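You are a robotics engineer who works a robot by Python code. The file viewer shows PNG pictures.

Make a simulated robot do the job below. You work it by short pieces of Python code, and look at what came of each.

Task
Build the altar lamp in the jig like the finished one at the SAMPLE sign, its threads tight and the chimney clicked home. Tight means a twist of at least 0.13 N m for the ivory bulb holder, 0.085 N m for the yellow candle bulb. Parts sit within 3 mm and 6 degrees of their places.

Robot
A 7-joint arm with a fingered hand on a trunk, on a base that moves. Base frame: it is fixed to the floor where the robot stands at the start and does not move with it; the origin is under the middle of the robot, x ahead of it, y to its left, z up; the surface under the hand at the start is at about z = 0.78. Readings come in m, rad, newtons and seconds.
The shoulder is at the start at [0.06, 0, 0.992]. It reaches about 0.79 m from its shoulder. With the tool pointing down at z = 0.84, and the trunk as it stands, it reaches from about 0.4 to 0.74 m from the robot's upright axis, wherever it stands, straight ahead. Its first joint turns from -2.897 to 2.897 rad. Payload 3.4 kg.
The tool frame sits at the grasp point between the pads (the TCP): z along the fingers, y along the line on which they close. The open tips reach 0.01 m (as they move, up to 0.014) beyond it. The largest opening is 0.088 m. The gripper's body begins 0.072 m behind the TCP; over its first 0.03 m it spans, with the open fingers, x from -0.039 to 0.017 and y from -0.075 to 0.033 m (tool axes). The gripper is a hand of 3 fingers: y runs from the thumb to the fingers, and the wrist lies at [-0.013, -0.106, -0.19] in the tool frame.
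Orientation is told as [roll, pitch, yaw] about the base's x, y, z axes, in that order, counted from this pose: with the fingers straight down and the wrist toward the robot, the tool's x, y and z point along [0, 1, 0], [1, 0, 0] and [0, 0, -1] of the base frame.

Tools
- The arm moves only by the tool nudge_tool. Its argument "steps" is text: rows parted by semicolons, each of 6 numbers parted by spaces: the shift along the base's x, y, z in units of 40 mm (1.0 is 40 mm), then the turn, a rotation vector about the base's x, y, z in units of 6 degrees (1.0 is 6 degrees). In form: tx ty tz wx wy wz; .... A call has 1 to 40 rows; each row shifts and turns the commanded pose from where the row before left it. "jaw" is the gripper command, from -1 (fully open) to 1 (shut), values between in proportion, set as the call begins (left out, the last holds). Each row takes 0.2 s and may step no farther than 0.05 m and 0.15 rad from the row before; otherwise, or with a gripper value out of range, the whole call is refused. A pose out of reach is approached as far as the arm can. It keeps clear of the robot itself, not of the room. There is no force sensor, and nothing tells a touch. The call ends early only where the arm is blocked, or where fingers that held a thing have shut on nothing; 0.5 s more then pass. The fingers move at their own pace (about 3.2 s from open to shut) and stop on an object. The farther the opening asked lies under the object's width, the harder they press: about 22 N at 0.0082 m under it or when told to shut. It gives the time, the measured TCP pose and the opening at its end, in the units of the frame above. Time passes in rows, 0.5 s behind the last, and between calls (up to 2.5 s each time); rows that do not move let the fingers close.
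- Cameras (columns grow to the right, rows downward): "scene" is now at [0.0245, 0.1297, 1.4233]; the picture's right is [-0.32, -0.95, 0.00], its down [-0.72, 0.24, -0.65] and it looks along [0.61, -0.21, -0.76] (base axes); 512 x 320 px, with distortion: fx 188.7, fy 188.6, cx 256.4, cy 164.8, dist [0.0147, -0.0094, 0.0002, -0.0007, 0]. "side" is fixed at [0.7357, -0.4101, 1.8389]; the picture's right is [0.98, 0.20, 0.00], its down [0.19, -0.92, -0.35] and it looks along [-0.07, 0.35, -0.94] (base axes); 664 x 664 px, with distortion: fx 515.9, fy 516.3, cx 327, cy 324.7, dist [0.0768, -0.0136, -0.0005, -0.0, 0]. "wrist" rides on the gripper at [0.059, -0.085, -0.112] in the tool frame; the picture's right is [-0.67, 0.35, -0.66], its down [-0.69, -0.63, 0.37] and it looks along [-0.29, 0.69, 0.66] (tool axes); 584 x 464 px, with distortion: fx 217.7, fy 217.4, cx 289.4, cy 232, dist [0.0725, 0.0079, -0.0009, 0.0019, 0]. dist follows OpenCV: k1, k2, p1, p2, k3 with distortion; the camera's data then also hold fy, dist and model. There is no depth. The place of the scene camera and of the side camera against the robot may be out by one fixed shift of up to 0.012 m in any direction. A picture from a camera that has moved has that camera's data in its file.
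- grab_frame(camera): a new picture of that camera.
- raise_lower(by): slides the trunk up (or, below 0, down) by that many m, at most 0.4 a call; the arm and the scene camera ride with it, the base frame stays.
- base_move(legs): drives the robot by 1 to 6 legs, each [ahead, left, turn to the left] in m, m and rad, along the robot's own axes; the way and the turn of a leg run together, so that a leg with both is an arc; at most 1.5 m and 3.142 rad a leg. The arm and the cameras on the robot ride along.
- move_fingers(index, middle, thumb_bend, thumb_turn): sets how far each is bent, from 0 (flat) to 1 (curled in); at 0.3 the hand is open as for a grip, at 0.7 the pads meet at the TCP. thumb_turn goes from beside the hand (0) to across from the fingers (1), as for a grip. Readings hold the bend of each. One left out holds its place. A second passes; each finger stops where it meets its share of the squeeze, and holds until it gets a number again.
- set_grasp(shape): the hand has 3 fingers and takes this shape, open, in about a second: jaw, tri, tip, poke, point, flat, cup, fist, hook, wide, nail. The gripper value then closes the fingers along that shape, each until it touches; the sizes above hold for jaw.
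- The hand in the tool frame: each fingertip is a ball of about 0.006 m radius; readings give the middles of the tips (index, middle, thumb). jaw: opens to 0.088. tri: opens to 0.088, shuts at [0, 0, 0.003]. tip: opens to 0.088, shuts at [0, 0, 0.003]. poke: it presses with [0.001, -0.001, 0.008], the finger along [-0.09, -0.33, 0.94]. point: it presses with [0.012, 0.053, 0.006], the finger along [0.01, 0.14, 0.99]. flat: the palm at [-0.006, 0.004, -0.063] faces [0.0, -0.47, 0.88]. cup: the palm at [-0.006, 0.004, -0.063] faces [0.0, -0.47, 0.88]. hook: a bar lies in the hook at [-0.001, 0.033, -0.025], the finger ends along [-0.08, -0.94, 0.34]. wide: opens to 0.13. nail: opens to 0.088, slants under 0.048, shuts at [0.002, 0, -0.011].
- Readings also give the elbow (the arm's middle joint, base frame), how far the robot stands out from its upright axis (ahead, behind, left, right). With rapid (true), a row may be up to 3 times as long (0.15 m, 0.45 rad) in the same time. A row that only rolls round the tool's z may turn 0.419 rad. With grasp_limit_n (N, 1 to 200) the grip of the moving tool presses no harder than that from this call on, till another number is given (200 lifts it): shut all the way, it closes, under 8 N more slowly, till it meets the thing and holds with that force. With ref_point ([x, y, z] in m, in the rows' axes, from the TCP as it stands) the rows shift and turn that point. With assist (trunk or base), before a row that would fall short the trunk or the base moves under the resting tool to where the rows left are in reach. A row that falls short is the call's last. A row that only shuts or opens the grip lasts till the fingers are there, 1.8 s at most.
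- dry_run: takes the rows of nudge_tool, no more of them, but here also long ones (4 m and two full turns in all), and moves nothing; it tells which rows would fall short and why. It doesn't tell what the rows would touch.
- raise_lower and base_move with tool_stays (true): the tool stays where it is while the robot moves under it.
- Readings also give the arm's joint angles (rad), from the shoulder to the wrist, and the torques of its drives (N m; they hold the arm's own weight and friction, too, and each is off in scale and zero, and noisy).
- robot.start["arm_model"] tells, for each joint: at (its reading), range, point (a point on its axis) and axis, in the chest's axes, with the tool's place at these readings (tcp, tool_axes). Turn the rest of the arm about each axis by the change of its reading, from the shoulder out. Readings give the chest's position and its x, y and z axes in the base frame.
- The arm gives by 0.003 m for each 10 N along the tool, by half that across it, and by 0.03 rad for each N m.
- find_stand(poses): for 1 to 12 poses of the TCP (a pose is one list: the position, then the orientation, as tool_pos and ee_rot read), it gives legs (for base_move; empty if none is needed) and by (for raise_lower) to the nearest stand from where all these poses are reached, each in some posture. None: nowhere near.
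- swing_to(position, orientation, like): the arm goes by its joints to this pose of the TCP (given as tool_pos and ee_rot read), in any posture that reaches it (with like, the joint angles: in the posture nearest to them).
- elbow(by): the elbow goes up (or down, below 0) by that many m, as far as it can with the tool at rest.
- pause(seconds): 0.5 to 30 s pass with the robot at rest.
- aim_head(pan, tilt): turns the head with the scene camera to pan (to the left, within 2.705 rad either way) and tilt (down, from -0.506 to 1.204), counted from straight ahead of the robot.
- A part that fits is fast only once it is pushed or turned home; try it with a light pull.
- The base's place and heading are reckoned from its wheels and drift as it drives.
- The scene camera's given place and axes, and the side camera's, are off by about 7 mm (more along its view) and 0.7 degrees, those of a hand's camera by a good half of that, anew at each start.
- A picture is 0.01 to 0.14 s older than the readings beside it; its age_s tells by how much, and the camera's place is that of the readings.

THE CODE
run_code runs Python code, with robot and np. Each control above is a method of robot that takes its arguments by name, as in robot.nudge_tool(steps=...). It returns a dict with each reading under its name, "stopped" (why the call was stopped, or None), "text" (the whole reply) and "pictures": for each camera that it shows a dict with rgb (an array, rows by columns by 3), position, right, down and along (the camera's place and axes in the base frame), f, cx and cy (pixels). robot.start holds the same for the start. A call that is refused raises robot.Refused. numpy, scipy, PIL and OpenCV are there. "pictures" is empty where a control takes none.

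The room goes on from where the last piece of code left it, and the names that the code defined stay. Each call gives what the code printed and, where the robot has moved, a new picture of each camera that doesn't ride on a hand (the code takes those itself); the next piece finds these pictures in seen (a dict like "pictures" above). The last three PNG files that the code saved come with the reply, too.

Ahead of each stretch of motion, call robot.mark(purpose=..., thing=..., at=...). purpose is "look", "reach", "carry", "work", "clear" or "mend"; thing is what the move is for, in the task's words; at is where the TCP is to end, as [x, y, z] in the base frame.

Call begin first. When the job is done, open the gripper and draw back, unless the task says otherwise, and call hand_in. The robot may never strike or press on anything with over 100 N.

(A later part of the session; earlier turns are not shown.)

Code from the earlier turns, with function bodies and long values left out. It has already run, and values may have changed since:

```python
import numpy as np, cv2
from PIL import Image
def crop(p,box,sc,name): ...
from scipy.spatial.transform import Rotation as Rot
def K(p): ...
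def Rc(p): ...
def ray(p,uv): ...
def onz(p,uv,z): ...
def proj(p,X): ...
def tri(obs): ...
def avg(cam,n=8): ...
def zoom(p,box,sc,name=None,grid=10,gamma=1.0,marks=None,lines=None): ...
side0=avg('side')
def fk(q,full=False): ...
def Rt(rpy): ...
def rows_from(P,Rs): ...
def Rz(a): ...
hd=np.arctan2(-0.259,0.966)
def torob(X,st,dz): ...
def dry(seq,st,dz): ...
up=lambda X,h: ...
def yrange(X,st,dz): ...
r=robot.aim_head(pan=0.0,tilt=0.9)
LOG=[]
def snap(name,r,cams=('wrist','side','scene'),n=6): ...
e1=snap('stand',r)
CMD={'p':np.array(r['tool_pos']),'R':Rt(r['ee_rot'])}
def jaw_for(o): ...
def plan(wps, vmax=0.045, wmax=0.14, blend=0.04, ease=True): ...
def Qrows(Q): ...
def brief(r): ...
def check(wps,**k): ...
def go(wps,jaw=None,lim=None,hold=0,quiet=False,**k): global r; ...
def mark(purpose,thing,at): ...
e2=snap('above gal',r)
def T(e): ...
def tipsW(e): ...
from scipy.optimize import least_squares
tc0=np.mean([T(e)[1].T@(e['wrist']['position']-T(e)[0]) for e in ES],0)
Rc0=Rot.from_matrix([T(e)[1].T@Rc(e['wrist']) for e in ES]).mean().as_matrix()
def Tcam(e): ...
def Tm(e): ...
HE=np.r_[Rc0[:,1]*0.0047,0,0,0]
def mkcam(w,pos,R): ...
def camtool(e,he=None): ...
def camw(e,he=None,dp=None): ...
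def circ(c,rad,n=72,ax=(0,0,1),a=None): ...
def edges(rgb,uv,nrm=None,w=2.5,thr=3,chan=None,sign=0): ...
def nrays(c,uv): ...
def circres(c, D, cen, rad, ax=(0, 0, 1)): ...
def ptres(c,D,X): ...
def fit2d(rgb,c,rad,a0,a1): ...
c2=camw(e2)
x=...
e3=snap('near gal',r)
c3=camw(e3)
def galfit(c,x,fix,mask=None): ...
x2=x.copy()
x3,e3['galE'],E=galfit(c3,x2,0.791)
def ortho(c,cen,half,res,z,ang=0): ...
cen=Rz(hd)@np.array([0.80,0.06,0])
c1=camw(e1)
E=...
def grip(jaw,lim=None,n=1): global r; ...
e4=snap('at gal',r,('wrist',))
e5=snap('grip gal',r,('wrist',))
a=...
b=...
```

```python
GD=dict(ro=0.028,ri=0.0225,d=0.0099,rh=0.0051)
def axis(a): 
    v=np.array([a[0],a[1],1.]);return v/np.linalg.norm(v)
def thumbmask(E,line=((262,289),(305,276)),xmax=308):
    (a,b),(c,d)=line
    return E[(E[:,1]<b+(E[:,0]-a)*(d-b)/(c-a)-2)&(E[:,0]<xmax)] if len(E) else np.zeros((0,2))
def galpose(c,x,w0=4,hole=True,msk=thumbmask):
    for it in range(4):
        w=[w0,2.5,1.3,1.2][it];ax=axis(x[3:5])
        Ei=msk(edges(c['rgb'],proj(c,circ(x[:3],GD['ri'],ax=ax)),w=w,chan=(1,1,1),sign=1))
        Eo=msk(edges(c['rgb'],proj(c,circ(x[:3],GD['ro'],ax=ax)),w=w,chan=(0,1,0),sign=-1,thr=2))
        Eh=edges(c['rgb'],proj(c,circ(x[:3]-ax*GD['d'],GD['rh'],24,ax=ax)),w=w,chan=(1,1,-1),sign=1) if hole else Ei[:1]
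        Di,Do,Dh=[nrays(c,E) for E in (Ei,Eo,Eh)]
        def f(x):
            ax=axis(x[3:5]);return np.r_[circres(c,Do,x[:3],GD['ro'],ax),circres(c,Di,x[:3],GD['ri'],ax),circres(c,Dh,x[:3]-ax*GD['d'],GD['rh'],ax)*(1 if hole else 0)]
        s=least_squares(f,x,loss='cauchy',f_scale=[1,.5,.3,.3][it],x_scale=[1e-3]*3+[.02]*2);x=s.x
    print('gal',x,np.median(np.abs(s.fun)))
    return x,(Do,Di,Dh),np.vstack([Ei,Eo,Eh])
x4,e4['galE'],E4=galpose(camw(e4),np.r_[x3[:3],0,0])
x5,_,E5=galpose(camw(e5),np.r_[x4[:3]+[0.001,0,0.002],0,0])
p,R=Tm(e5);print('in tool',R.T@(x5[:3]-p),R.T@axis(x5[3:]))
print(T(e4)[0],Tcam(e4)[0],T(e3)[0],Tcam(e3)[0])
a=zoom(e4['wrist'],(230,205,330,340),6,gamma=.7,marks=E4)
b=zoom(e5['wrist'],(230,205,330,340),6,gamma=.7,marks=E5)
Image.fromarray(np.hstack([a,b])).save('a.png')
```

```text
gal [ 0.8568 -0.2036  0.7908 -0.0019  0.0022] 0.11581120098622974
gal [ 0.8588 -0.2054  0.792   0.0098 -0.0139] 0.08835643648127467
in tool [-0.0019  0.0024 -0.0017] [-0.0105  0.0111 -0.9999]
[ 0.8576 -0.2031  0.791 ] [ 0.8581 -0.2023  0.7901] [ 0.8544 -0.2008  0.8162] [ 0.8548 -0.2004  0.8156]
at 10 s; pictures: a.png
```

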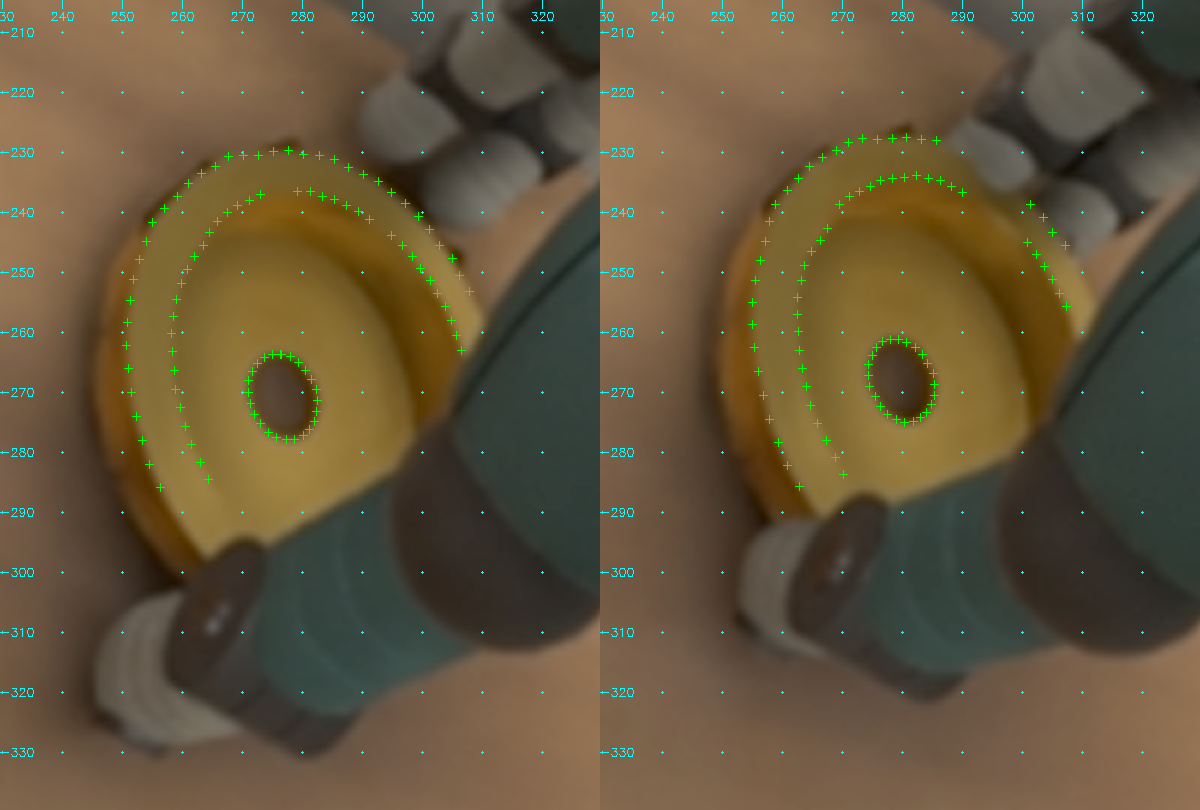

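```python
W=lambda n,t,z:Rz(hd)@np.array([n,t,z])
mark('carry','brass gallery',[0.651,0.333,0.875])
go([(CMD['p']+[-0.004,0.002,0.07],-0.58),(W(0.70,0.22,0.96),-0.2),(W(0.585,0.42,0.935),0.15)],blend=0.06,vmax=0.04)
e6=snap('gal approach',r)
zoom(e6['wrist'],(0,0,584,464),2,'a.png',grid=0)
```

```text
{'time_s': 15.2, 'stopped': None, 'tool_pos': [0.6723, 0.2535, 0.9354], 'ee_rot': [-0.003, 0.004, 0.148], 'opening': 0.0469}
  tips [[0.0043, 0.0279, 0.0027], [-0.0108, 0.0279, 0.003], [0.0003, -0.0315, 0.0026]] bend [0.5, 0.5, 0.48, 1.0]
  q [-0.316, -0.084, 0.328, 2.185, -0.29, 0.424, 0.468] tau [0.09, -5.04, 0.2, -4.94, -0.01, -0.48, 0.06] chest [0.2373, 0.1263, 0.9933]
  cmd [0.6738 0.2542 0.935 ] [0.   0.   0.15] err mm [-1.5102 -0.6749  0.4   ]
at 15 s; pictures: scene, side, a.png
```

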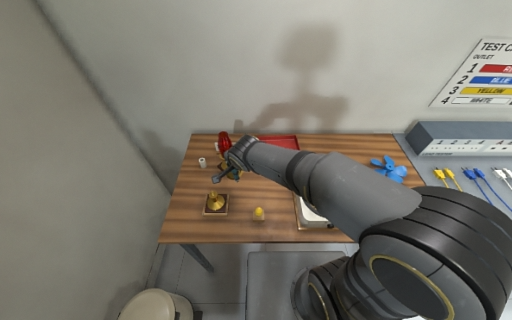

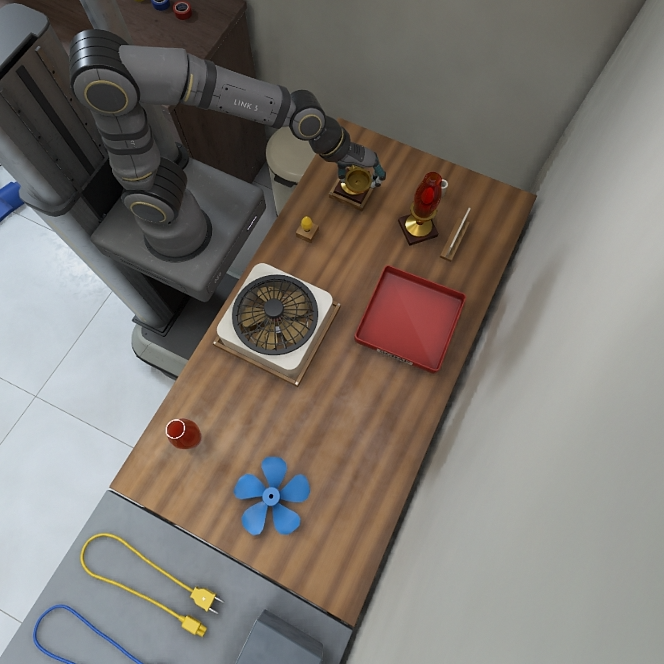

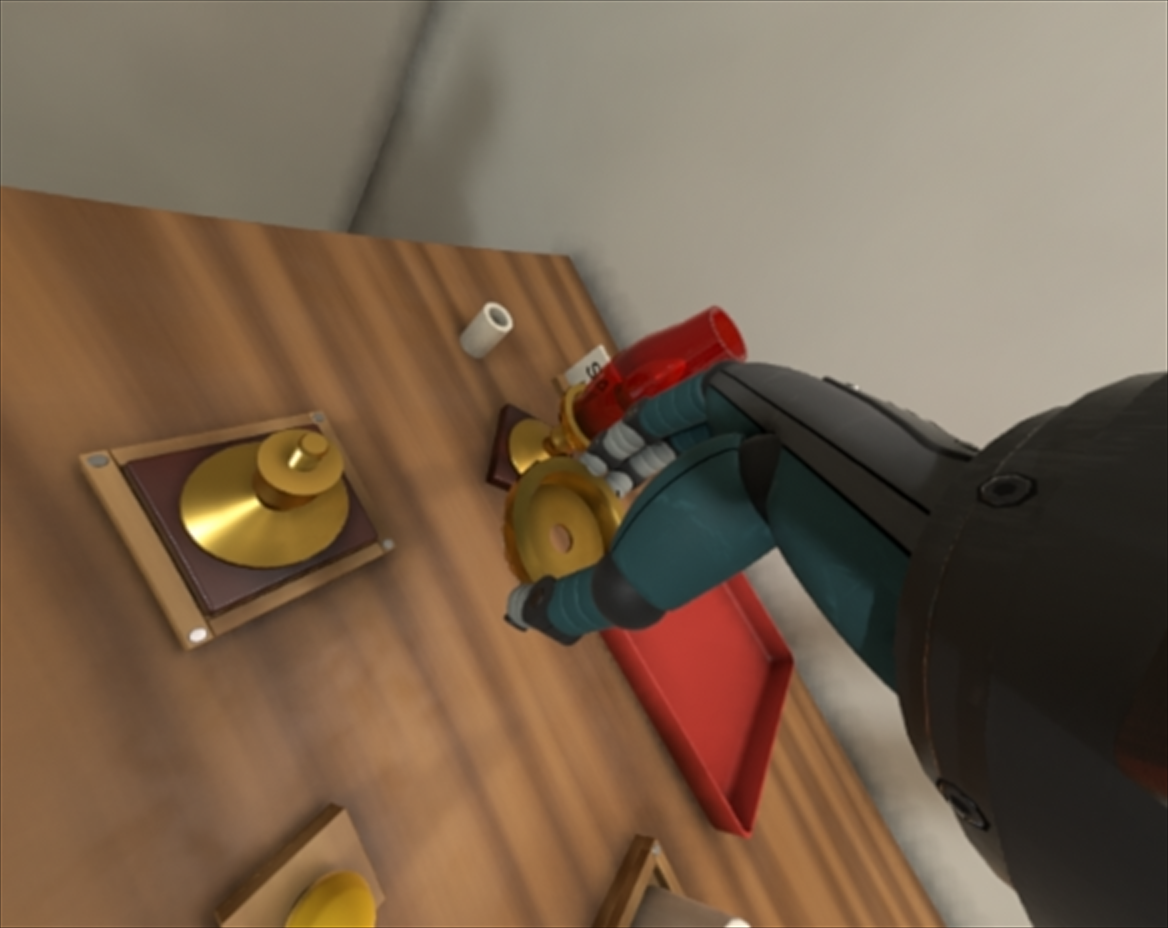

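```python
c6=camw(e6)
zoom(c6,(35,195,205,330),7,'a.png',gamma=.8)
zoom(c6,(222,140,382,260),7,'b.png',gamma=.7)
print(tri([(c6,(157,222)),(side0,(354.7,165.5))]),tri([(c6,(157,222)),(e1['scene'],(212.5,193))]))
for z in (0.86,0.87,0.88): print(onz(c6,(157,222),z))
print(onz(c6,(134,251),0.795),onz(c6,(134,251),0.79))
```

```text
(array([0.6505, 0.3285, 0.8833]), [array([-1. ,  4.5]), array([ 1.1, -1. ])]) (array([0.6757, 0.3388, 0.8302]), [array([0.1, 3.8]), array([-0.9, -0.4])])
[0.6641 0.3356 0.86  ]
[0.6594 0.3336 0.87  ]
[0.6547 0.3315 0.88  ]
[0.659  0.3351 0.795 ] [0.6606 0.3359 0.79  ]
at 15 s; pictures: a.png, b.png
```

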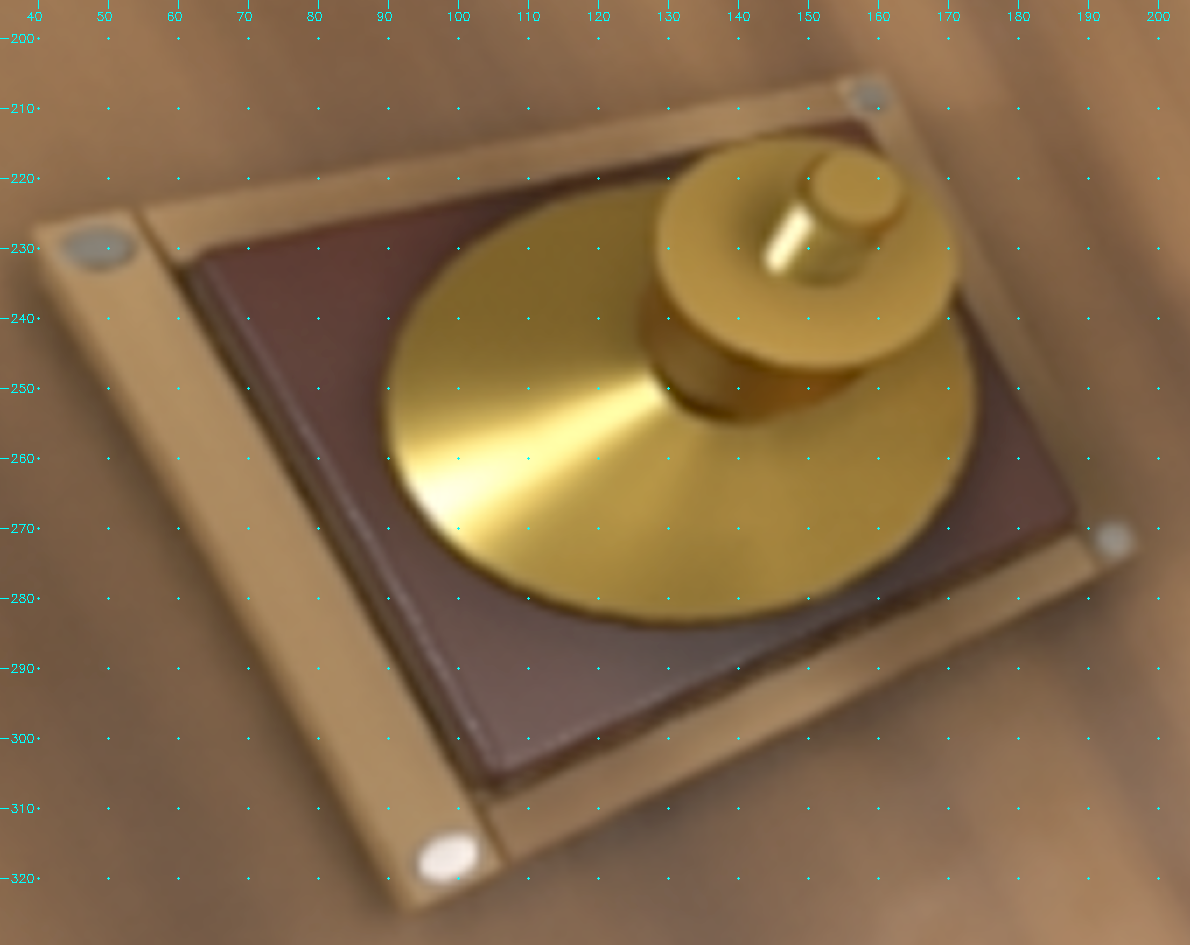

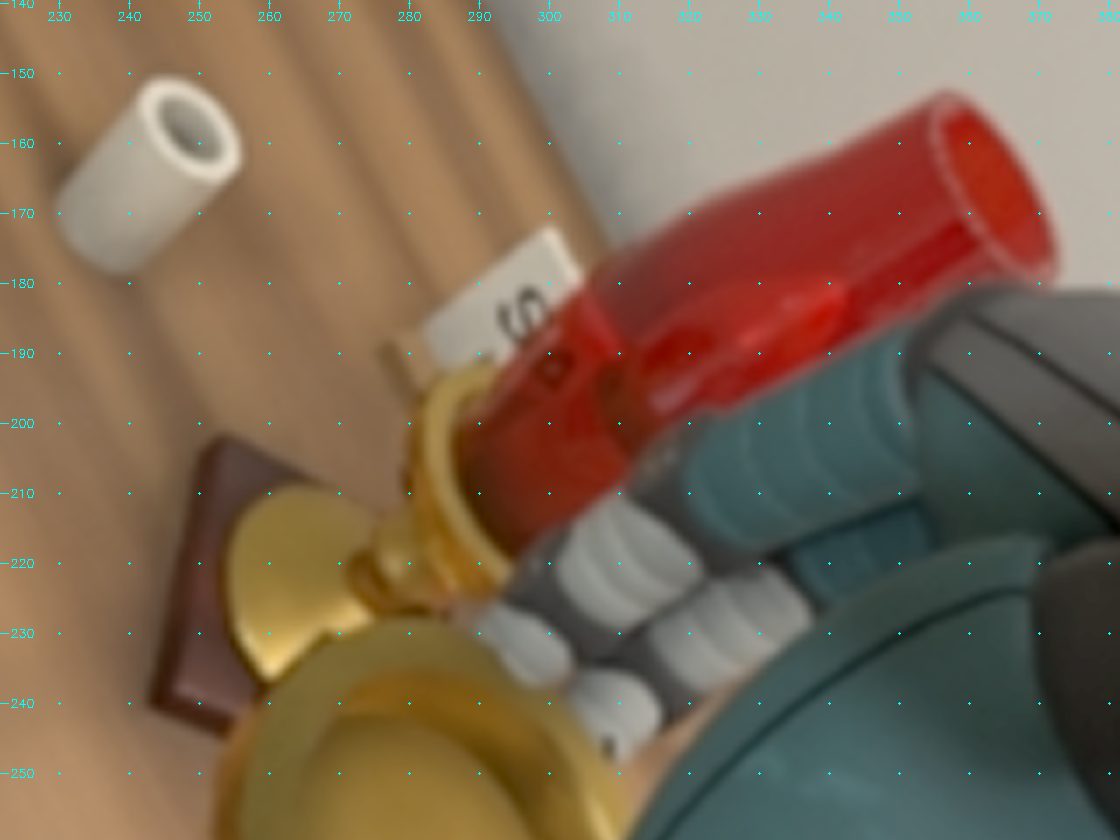

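```python
mark('carry','brass gallery',[0.659,0.334,0.868])
go([([0.6575,0.334,0.918],0.75)],vmax=0.03)
e7=snap('gal above',r)
c7=camw(e7)
zoom(c7,(0,0,584,464),2,'a.png',grid=0)
zoom(c7,(160,210,320,350),7,'b.png',gamma=.8)
```

```text
{'time_s': 17.0, 'stopped': None, 'tool_pos': [0.6586, 0.3347, 0.92], 'ee_rot': [0.0, 0.0, 0.751], 'opening': 0.0469}
  tips [[0.0049, 0.028, 0.0031], [-0.0091, 0.0281, 0.003], [-0.0006, -0.032, 0.0035]] bend [0.51, 0.5, 0.47, 1.0]
  q [-0.433, 0.051, 0.283, 2.101, 0.435, 0.4, -0.651] tau [0.45, -5.91, 0.69, -4.88, 0.27, -0.28, 0.01] chest [0.2374, 0.1264, 0.9933]
  cmd [0.6575 0.334  0.918 ] [0.   0.   0.75] err mm [1.1 0.7 2. ]
at 17 s; pictures: scene, side, a.png, b.png
```

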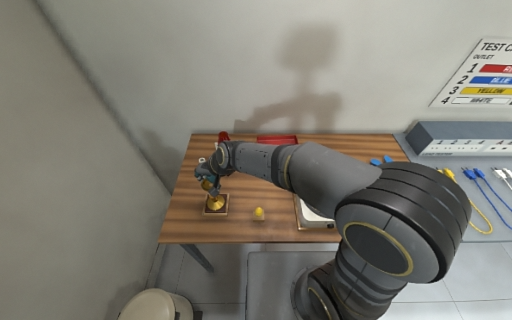

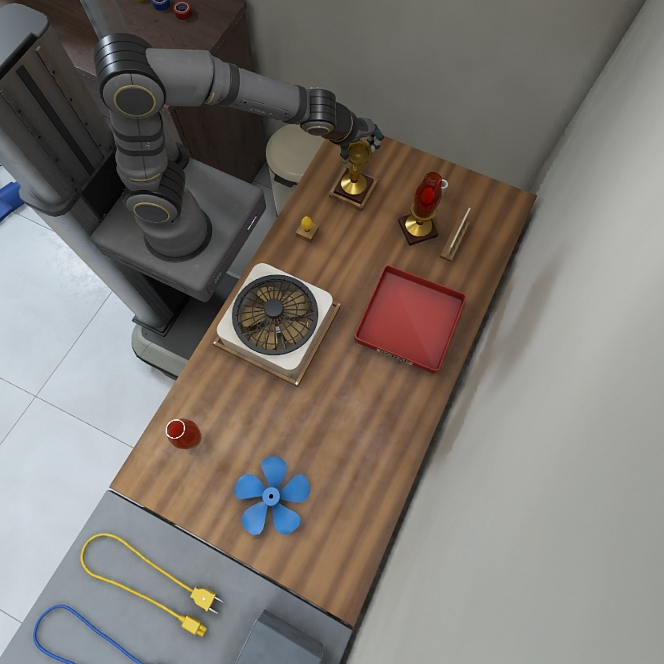

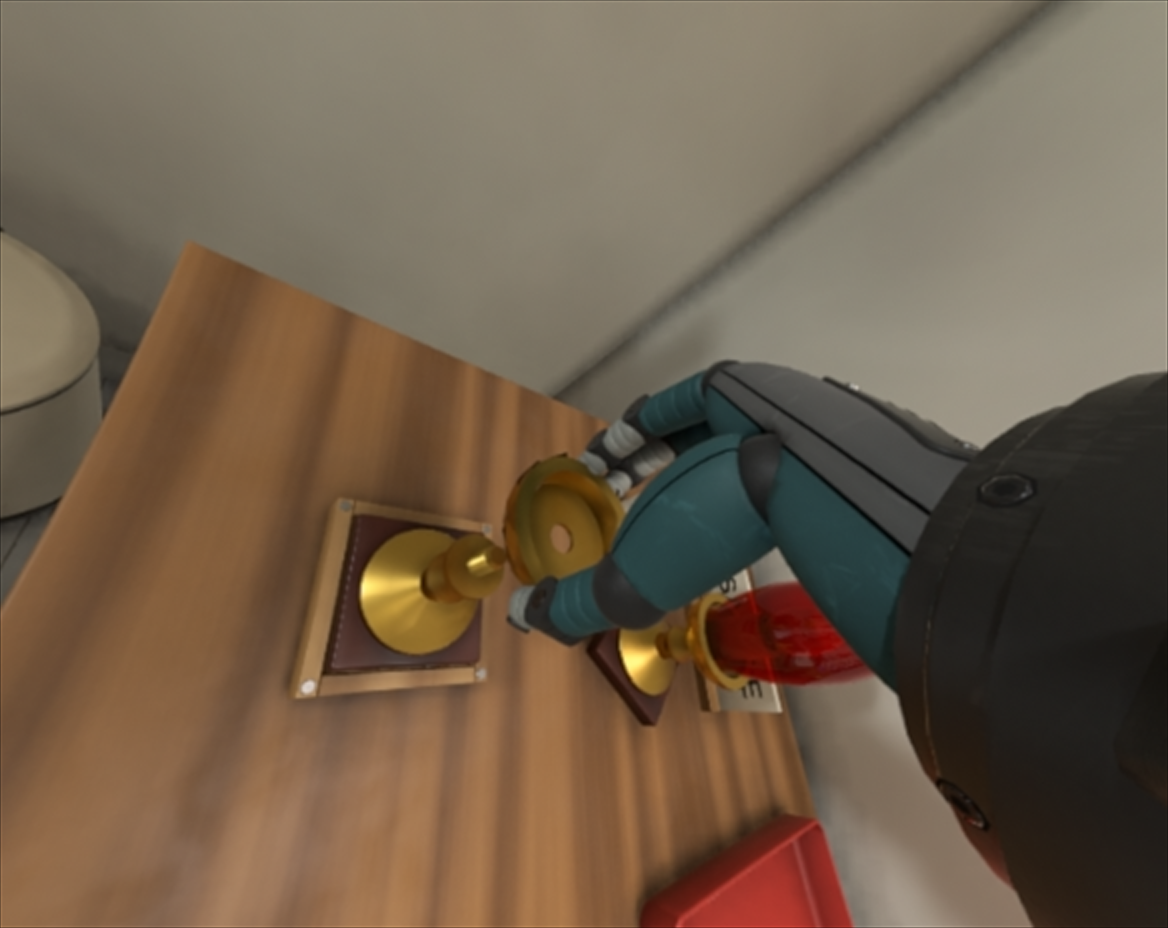

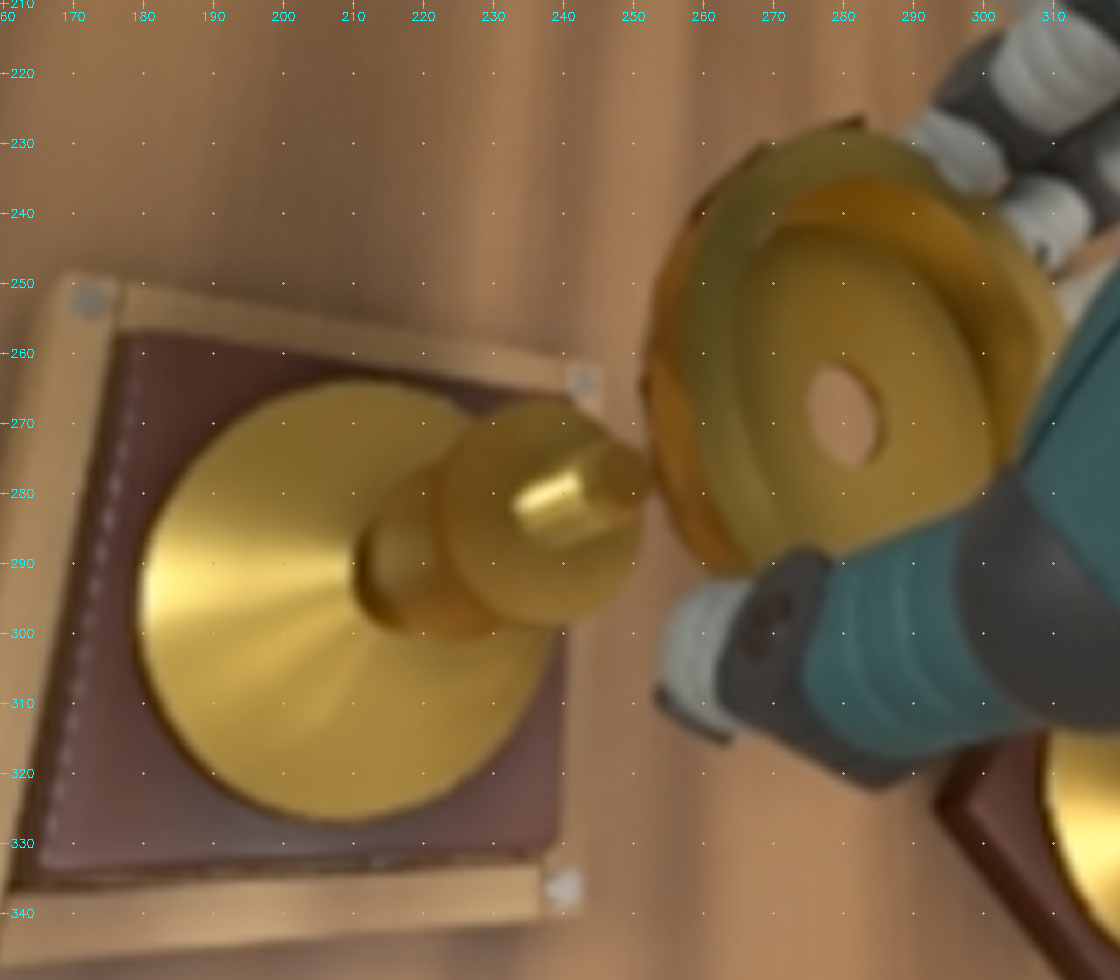

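```python
def blob(rgb,uv,rad=7):
    u,v=int(round(uv[0])),int(round(uv[1]));P=rgb[v-rad:v+rad+1,u-rad:u+rad+1].astype(float)
    s=P[...,2]-0.56*P[...,0];pk=s[rad-1:rad+2,rad-1:rad+2].mean();bg=np.percentile(s,30)
    w=np.clip((s-bg)/(pk-bg)-0.4,0,0.3)
    n,lab=cv2.connectedComponents((w>0).astype(np.uint8));w*=lab==lab[rad,rad]
    g=np.arange(-rad,rad+1);return np.array([u+(w.sum(0)*g).sum()/w.sum(),v+(w.sum(1)*g).sum()/w.sum()])
PO=[] # (view, point name, uv, sigma)
for e,l in ((e6,[(48.5,230),(158.8,208.3),(193.7,271.5),(98.5,317)]),(e7,[(172.3,252.5),(243,264.3),(240,336.5),(153.5,343.5)])):
    for i,uv in enumerate(l):
        b=blob(e['wrist']['rgb'],uv,7 if i in (0,3) else 4);print(uv,b);PO.append((e,'s%d'%i,b,.25))
CO=[] # (view, circle name, rays, sigma)
def addcirc(e,name,cen,rad,a0=0,a1=360,n=40,w=2.5,sig=.6,store=True,**k):
    # angles counted from the direction toward the camera
    c=camw(e);v=c['position']-cen;b=np.arctan2(v[1],v[0]);cen=np.array(cen,float)
    for it in range(3):
        uv=proj(c,circ(cen,rad,a=b+np.radians(np.linspace(a0,a1,n))))
        t=np.gradient(uv,axis=0);nr=np.c_[t[:,1],-t[:,0]];nr/=np.linalg.norm(nr,axis=1)[:,None]
        if np.mean(np.sum(nr*(uv-proj(c,cen)[0]),1))<0: nr=-nr
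        E=edges(c['rgb'],uv,nr,w=w if it==0 else min(w,1.2),**k);D=nrays(c,E)
        x00=np.r_[cen[:2],rad]
        s=least_squares(lambda x:np.r_[circres(c,D,np.r_[x[:2],cen[2]],x[2]),(x-x00)*100],x00,loss='cauchy',f_scale=.4,x_scale=1e-3)
        cen[:2]=s.x[:2];rad=s.x[2]
    ok=np.abs(s.fun[:-3])<.6
    print(e['name'],name,cen,round(rad,4),ok.sum(),np.std(s.fun[:-3][ok]).round(2))
    if store: CO.append((e,name,D[ok],sig))
    return E[ok]
E6=[addcirc(e6,'cone',onz(c6,(134,251),0.795),0.03,-150,130,chan=(1,1,-1),sign=-1,w=4),
 addcirc(e6,'collar',onz(c6,(150.5,230.5),0.856),0.014,chan=(1,1,-1),sign=-1,thr=2),
 addcirc(e6,'stud',onz(c6,(156.8,221.2),0.868),0.004,-110,110,n=14,chan=(1,1,0),sign=-1,w=1.3,thr=2)]
E7=[addcirc(e7,'cone',onz(c7,(210,295),0.795),0.03,-125,140,chan=(1,1,-1),sign=-1,w=4),
 addcirc(e7,'collar',onz(c7,(237.2,283),0.856),0.014,-120,130,thr=2,w=1.5),
 addcirc(e7,'stud',onz(c7,(247.3,278),0.868),0.004,-80,80,n=12,w=1.3,thr=2,sig=1.5)]
a=zoom(c6,(80,200,180,300),6,gamma=.8,marks=np.vstack(E6));b=zoom(c7,(170,245,270,345),6,gamma=.8,marks=np.vstack(E7))
Image.fromarray(np.hstack([a,b])).save('a.png')
p,R=Tm(e7)
def galpose(c,x,w0=4,hole=True,msk=thumbmask):
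    for it in range(4):
        w=[w0,2.,1.3,1.2][it];ax=axis(x[3:5])
        Ei=msk(edges(c['rgb'],proj(c,circ(x[:3],GD['ri'],ax=ax)),w=w,chan=(0,0,1),sign=1,thr=1.5))
        Eo=msk(edges(c['rgb'],proj(c,circ(x[:3],GD['ro'],ax=ax)),w=w,thr=2))
        Eh=edges(c['rgb'],proj(c,circ(x[:3]-ax*GD['d'],GD['rh'],24,ax=ax)),w=w,chan=(-1,1.3,0),sign=1,thr=1) if hole else Ei[:1]
        Di,Do,Dh=[nrays(c,E) for E in (Ei,Eo,Eh)]
        def f(x):
            ax=axis(x[3:5]);return np.r_[circres(c,Do,x[:3],GD['ro'],ax),circres(c,Di,x[:3],GD['ri'],ax),circres(c,Dh,x[:3]-ax*GD['d'],GD['rh'],ax)*(1 if hole else 0)]
        s=least_squares(f,x,loss='cauchy',f_scale=[1,.5,.3,.3][it],x_scale=[1e-3]*3+[.02]*2);x=s.x
    print('gal',x,np.median(np.abs(s.fun)))
    return x,(Do,Di,Dh),np.vstack([Ei,Eo,Eh])
ims=[]
for e in (e6,e7):
    p,R=Tm(e);a0=R@np.array([-0.12,0.03,-1])
    xg,_,E=galpose(camw(e),np.r_[p+R@[-0.0035,0.0027,-0.0017],a0[:2]/a0[2]],w0=2)
    print('in tool',R.T@(xg[:3]-p),R.T@axis(xg[3:]));e['xg']=xg
    ims.append(zoom(e['wrist'],(245,220,320,300),8,gamma=.7,marks=E))
Image.fromarray(np.hstack(ims)).save('b.png')
```

```text
(48.5, 230) [ 48.2216 229.7734]
(158.8, 208.3) [158.6715 208.4169]
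(193.7, 271.5) [193.6003 271.5931]
(98.5, 317) [ 98.5727 317.1527]
(172.3, 252.5) [172.2657 252.2284]
(243, 264.3) [242.9411 264.3137]
(240, 336.5) [240.1946 336.3917]
(153.5, 343.5) [153.6607 343.0231]
gal approach cone [0.6613 0.3342 0.795 ] 0.0319 39 0.09
gal approach collar [0.658 0.333 0.856] 0.014 38 0.15
gal approach stud [0.6605 0.3344 0.868 ] 0.004 14 0.07
gal above cone [0.6637 0.3381 0.795 ] 0.0321 40 0.09
gal above collar [0.6593 0.3374 0.856 ] 0.0141 31 0.18
gal above stud [0.66   0.3378 0.868 ] 0.0032 8 0.07
gal [ 0.676   0.2518  0.9377  0.0945 -0.0174] 0.3229173654258934
in tool [-0.0028  0.0026 -0.0027] [-0.0331  0.0868 -0.9957]
gal [0.6614 0.3339 0.9227 0.0416 0.0116] 0.22057143161060655
in tool [-0.0025  0.001  -0.0035] [-0.02    0.0392 -0.999 ]
at 17 s; pictures: a.png, b.png
```

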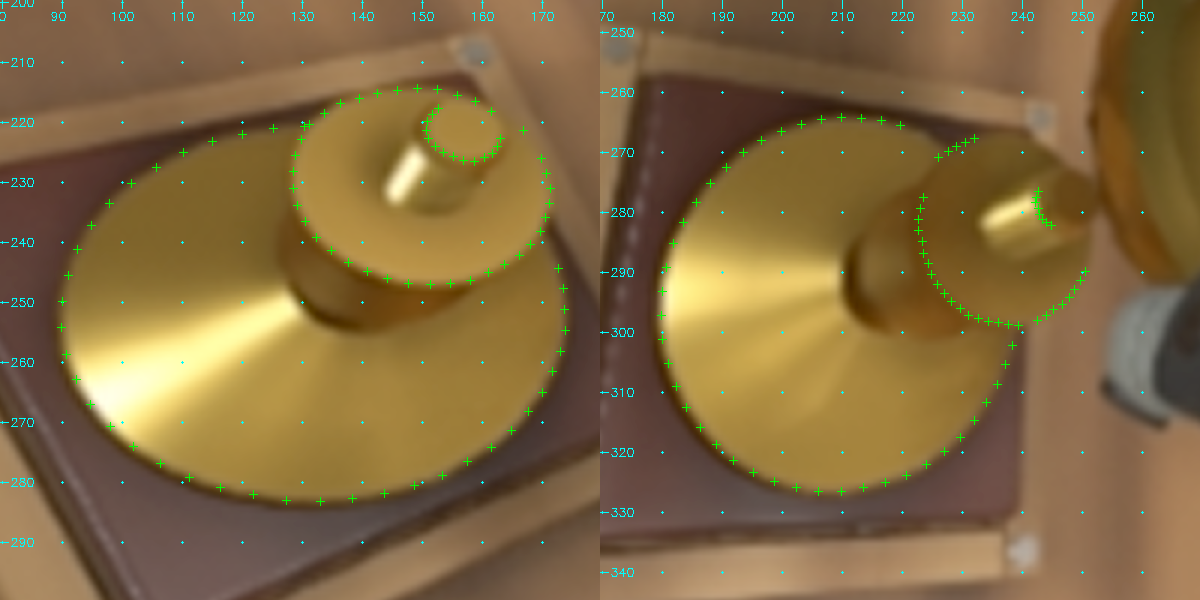

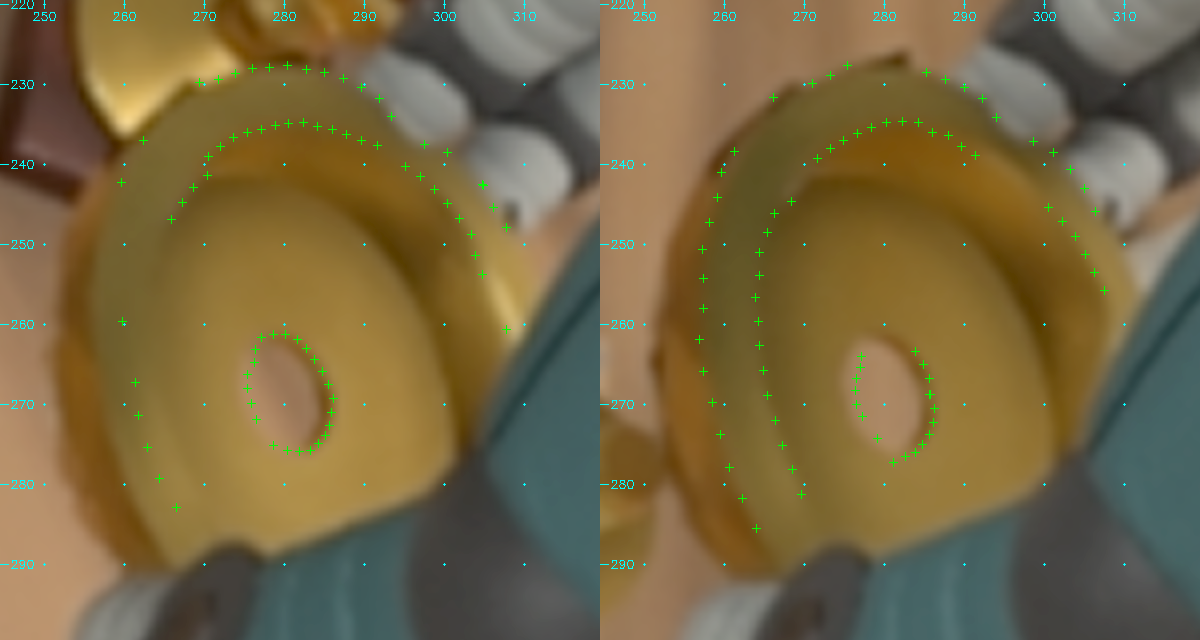

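```python
for e in (e2,e3,e4):
    for nm,D in zip(('go','gi','gh'),e['galE']):
        c=camw(e);xx={id(e2):x2,id(e3):x3,id(e4):np.r_[x4[:3],0.028,0.0225,0.0099,0.0051]}[id(e)]
        cen=xx[:3]-[0,0,xx[5]*(nm=='gh')];rad={'go':xx[3],'gi':xx[4],'gh':xx[6]}[nm]
        CO.append((e,nm,D[np.abs(circres(c,D,cen,rad))<.5],.6))
CD={'cone':('foot',0.797,0.032),'collar':('foot',0.853,0.014),'stud':('foot',0.868,0.004),'go':('gal',0.791,0.028),'gi':('gal',0.791,0.0225),'gh':('gal',0.781,0.005)}
AX={'foot':np.array([0.66,0.335]),'gal':np.array([0.856,-0.2035])}
TO=[(np.array([0.0053,0.0452,0.0035]),(296.76,222.92),1.2),(np.array([-0.0093,0.0448,0.0028]),(307.81,234.0),1.2)]
PT={}
def BA(usetips=True,verbose=True,apply=True,sp=0.0005,sr=0.0018):
    global HE
    views=[];[views.append(o[0]) for o in PO+CO if not any(o[0] is v for v in views)]
    vi={id(v):i for i,v in enumerate(views)}
    pn=sorted({o[1] for o in PO});pn=[n for n in pn if sum(o[1]==n for o in PO)>1]
    cn=sorted({o[1] for o in CO});an=sorted({CD[n][0] for n in cn})
    P0=[tri([(camw(o[0]),o[2]) for o in PO if o[1]==n])[0] for n in pn]
    x0=np.r_[HE,np.zeros(6*len(views)),np.ravel(P0),np.ravel([AX[a] for a in an]),np.ravel([CD[n][1:] for n in cn])]
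    i1=6+6*len(views);i2=i1+3*len(pn);i3=i2+2*len(an)
    TM=[Tm(v) for v in views]
    POr=[(vi[id(o[0])],pn.index(o[1]),nrays(o[0]['wrist'],[o[2]])[0],o[3]) for o in PO if o[1] in pn]
    TOr=[(X,nrays(e2['wrist'],[uv])[0],sg) for X,uv,sg in TO] if usetips else []
    def f(x):
        he=x[:6];dp=x[6:i1].reshape(-1,6);P=x[i1:i2].reshape(-1,3);A=x[i2:i3].reshape(-1,2);Cc=x[i3:].reshape(-1,2)
        Rh=Rot.from_rotvec(he[3:]).as_matrix()@Rc0;th=tc0+he[:3];dR=Rot.from_rotvec(dp[:,3:]).as_matrix()
        cams=[mkcam({'f':217.6},TM[i][0]+dp[i,:3]+dR[i]@TM[i][1]@th,dR[i]@TM[i][1]@Rh) for i in range(len(views))]
        res=[he[:3]/0.004,he[3:]/0.006,(dp[:,:3]/sp).ravel(),(dp[:,3:]/sr).ravel()]
        for i,j,D,sg in POr: res.append(ptres(cams[i],D,P[j])/sg)
        for e,n,D,sg in CO:
            k=cn.index(n);res.append(circres(cams[vi[id(e)]],D,np.r_[A[an.index(CD[n][0])],Cc[k,0]],Cc[k,1])/sg)
        ct=mkcam({'f':217.6},th,Rh)
        for X,D,sg in TOr: res.append(ptres(ct,D,X)/sg)
        ss=[pn.index(n) for n in ('s0','s1','s2','s3') if n in pn]
        res.append((P[ss,2]-P[ss,2].mean())/1e-4)
        return np.concatenate(res)
    s=least_squares(f,x0,x_scale=1e-3,loss='soft_l1',f_scale=2);x=s.x
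    sd=np.sqrt(np.diag(np.linalg.pinv(s.jac.T@s.jac)))
    print('HE mm/mrad',x[:6]*1e3,'sd',sd[:6]*1e3,'cost',s.cost,len(s.fun))
    if verbose:
        for i,v in enumerate(views): print('  ',v['name'],np.round(x[6+6*i:12+6*i]*1e3,1))
        for j,n in enumerate(pn): print('  ',n,x[i1+3*j:i1+3*j+3])
    for j,n in enumerate(an): print('  ',n,x[i2+2*j:i2+2*j+2],sd[i2+2*j:i2+2*j+2])
    for j,n in enumerate(cn): print('  ',n,x[i3+2*j:i3+2*j+2],sd[i3+2*j:i3+2*j+2])
    if apply:
        HE=x[:6].copy()
        for i,v in enumerate(views): v['dp']=x[6+6*i:12+6*i].copy()
        for j,n in enumerate(pn): PT[n]=x[i1+3*j:i1+3*j+3].copy()
        for j,n in enumerate(an): AX[n]=x[i2+2*j:i2+2*j+2].copy()
        for j,n in enumerate(cn): CD[n]=(CD[n][0],*x[i3+2*j:i3+2*j+2])
BA()
for e in LOG:
    rr=e['r'];pf,Rf=fk(rr['joint angles']);Ch=np.array(rr['chest axes']).T
    print(e['name'],(Tcam(e)[0]-T(e)[0])*1e3,(Ch@pf+rr['chest position']-T(e)[0])*1e3,Rot.from_matrix(Tcam(e)[1]@T(e)[1].T).as_rotvec()*1e3,Rot.from_matrix(Ch@Rf@T(e)[1].T).as_rotvec()*1e3)
```

```text
HE mm/mrad [-0.9624 -8.7082 -3.4326 -0.3413  3.9249  3.8097] sd [0.9518 1.727  1.516  2.9465 2.1566 5.8768] cost 23.557445733737037 636
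   gal approach [ 0.1  0.2  0.   0.7 -0.2 -0.1]
   gal above [-0.1 -0.2 -0.  -0.   0.1 -0.1]
   above gal [ 0.  -0.1 -0.   0.   0.2 -0. ]
   near gal [ 0.5  0.   0.2 -0.1 -0.1 -0. ]
   at gal [-0.6  0.1 -0.1 -0.1  0.2  0. ]
   s0 [0.6226 0.3837 0.8024]
   s1 [0.6996 0.3627 0.8024]
   s2 [0.679  0.2857 0.8024]
   s3 [0.602  0.3064 0.8024]
   foot [0.6512 0.3347] [0.0044 0.0016]
   gal [ 0.8532 -0.1994] [0.0013 0.0015]
   collar [0.8639 0.0138] [0.0073 0.0005]
   cone [0.8133 0.0302] [0.0091 0.0011]
   gh [0.7844 0.0052] [0.0021 0.0001]
   gi [0.7944 0.0228] [0.002  0.0002]
   go [0.7944 0.0284] [0.002  0.0003]
   stud [0.8804 0.0038] [0.0068 0.0002]
stand [-0.1561 -0.189  -0.2261] [-0.9382  0.6879  1.3755] [-0.9542 -0.8416 -0.4573] [1.3002 1.4262 0.4314]
above gal [-0.4594  0.3445 -0.6046] [-1.1557  0.0824  0.5403] [ 2.0589  0.4294 -0.2808] [ 2.6804  2.2592 -0.6272]
near gal [ 0.4162  0.421  -0.6045] [ 0.739  -0.5     0.8603] [-0.3716 -1.6116  1.2519] [ 0.3182 -1.4503  0.3219]
at gal [ 0.4643  0.7857 -0.919 ] [-0.5615  0.2691 -0.0343] [-2.2804 -1.2966 -0.3842] [-0.1541  1.497  -1.054 ]
grip gal [ 0.4667  0.6957 -0.827 ] [-0.47   -0.219   0.9686] [-2.2099 -1.268  -0.3264] [-1.1023 -0.2277 -1.3219]
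gal approach [ 1.3154  1.2739 -0.8305] [ 1.1722 -0.2967  1.2845] [ 2.0131 -0.46    0.9486] [ 1.2431 -0.7373  2.3143]
gal above [ 0.8015  0.7781 -1.539 ] [-0.3119 -0.6161  0.7998] [ 0.9352 -1.5868 -1.7568] [ 0.6937 -1.3516 -0.1102]
at 17 s; pictures: none, as the robot has not moved
```

```python
VS={'name':'side','fixed':side0,'wrist':side0,'dp':np.zeros(6)}
VH={'name':'scene','fixed':e1['scene'],'wrist':e1['scene'],'dp':np.zeros(6)}
_camw=camw if '_camw' not in globals() else _camw
def camw(e,he=None,dp=None):
    if 'fixed' in e:
        w=e['fixed'];return mkcam(w,w['position']+e['dp'][:3],Rot.from_rotvec(e['dp'][3:]).as_matrix()@Rc(w))
    return _camw(e,he,dp)
HE=np.r_[Rc0[:,1]*0.0047,0,0,0]
for e in LOG: e.pop('dp',None)
zoom(e1['scene'],(190,125,310,230),10,'a.png',gamma=.8)
zoom(side0,(320,155,390,215),16,'b.png',gamma=.8,grid=5)
TB=np.array([0.415,0.944,-0.339,0.669,hd,0.779])
def tline(TB,k,s):
    s=np.array(s,float);o=np.ones_like(s)
    X=np.c_[TB[k]*o,s,TB[5]*o] if k<2 else np.c_[s,TB[k]*o,TB[5]*o]
    return X@Rz(TB[4]).T
LO=[]
def addline(e,k,s0,s1,n=14,w=5,sig=.5,chan=(1,0,-1),store=True):
    c=camw(e);uv=proj(c,tline(TB,k,np.linspace(s0,s1,n)))
    t=np.gradient(uv,axis=0);nr=np.c_[t[:,1],-t[:,0]];nr/=np.linalg.norm(nr,axis=1)[:,None]
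    E=edges(c['rgb'],uv,nr,w=w,chan=chan);D=nrays(c,E)
    ok=np.ones(len(D),bool)
    for th in (1.5,.8,.5):
        nn=np.linalg.svd(D[ok])[2][-1];res=D@nn*c['f'];ok=np.abs(res)<th
    print(e['name'],k,ok.sum(),np.std(res[ok]).round(2))
    if store: LO.append((e,k,D[ok],sig))
    return E[ok]
ims=[]
for e,l in ((e1,[(1,-0.2,0.3),(0,-0.15,0.02),(2,0.45,0.65)]),(e2,[(1,-0.05,0.23),(2,0.70,0.92)]),(e6,[(3,0.50,0.93),(1,0.57,0.66),(1,-0.02,0.07)]),(e7,[(0,0.46,0.66),(3,0.43,0.70),(1,0.31,0.39)]),(VS,[(1,-0.3,0.65),(3,0.43,0.93),(0,0.25,0.65),(0,-0.32,-0.05),(2,0.43,0.93)]),(VH,[(1,-0.3,0.05),(1,0.52,0.65),(3,0.43,0.93),(2,0.48,0.92)])):
    E=np.vstack([addline(e,*a,w=9 if e is VS else 5) for a in l])
    ims.append(cv2.resize(zoom(e['wrist'],(0,0,664,664),1,grid=0,marks=E),(500,500)))
Image.fromarray(np.vstack([np.hstack(ims[:3]),np.hstack(ims[3:])])).save('c.png')
```

```text
stand 1 10 0.24
Traceback (most recent call last):
  File "code21", line 31, in <module>
    E=np.vstack([addline(e,*a,w=9 if e is VS else 5) for a in l])
                 ~~~~~~~^^^^^^^^^^^^^^^^^^^^^^^^^^^^
  File "code21", line 22, in addline
    E=edges(c['rgb'],uv,nr,w=w,chan=chan);D=nrays(c,E)
                                            ~~~~~^^^^^
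  File "code11", line 44, in nrays
    n=cv2.undistortPointsIter(np.array(uv,float).reshape(-1,1,2),K(c),np.array(c['dist']),None,None,(3,50,1e-10))[:,0]
      ~~~~~~~~~~~~~~~~~~~~~~~^^^^^^^^^^^^^^^^^^^^^^^^^^^^^^^^^^^^^^^^^^^^^^^^^^^^^^^^^^^^^^^^^^^^^^^^^^^^^^^^^^^^
cv2.error: OpenCV(4.12.0) /io/opencv/modules/calib3d/src/undistort.dispatch.cpp:347: error: (-215:Assertion failed) CV_IS_MAT(_src) && CV_IS_MAT(_dst) && (_src->rows == 1 || _src->cols == 1) && (_dst->rows == 1 || _dst->cols == 1) && _src->cols + _src->rows - 1 == _dst->rows + _dst->cols - 1 && (CV_MAT_TYPE(_src->type) == CV_32FC2 || CV_MAT_TYPE(_src->type) == CV_64FC2) && (CV_MAT_TYPE(_dst->type) == CV_32FC2 || CV_MAT_TYPE(_dst->type) == CV_64FC2) in function 'cvUndistortPointsInternal'
at 17 s; pictures: a.png, b.png
```

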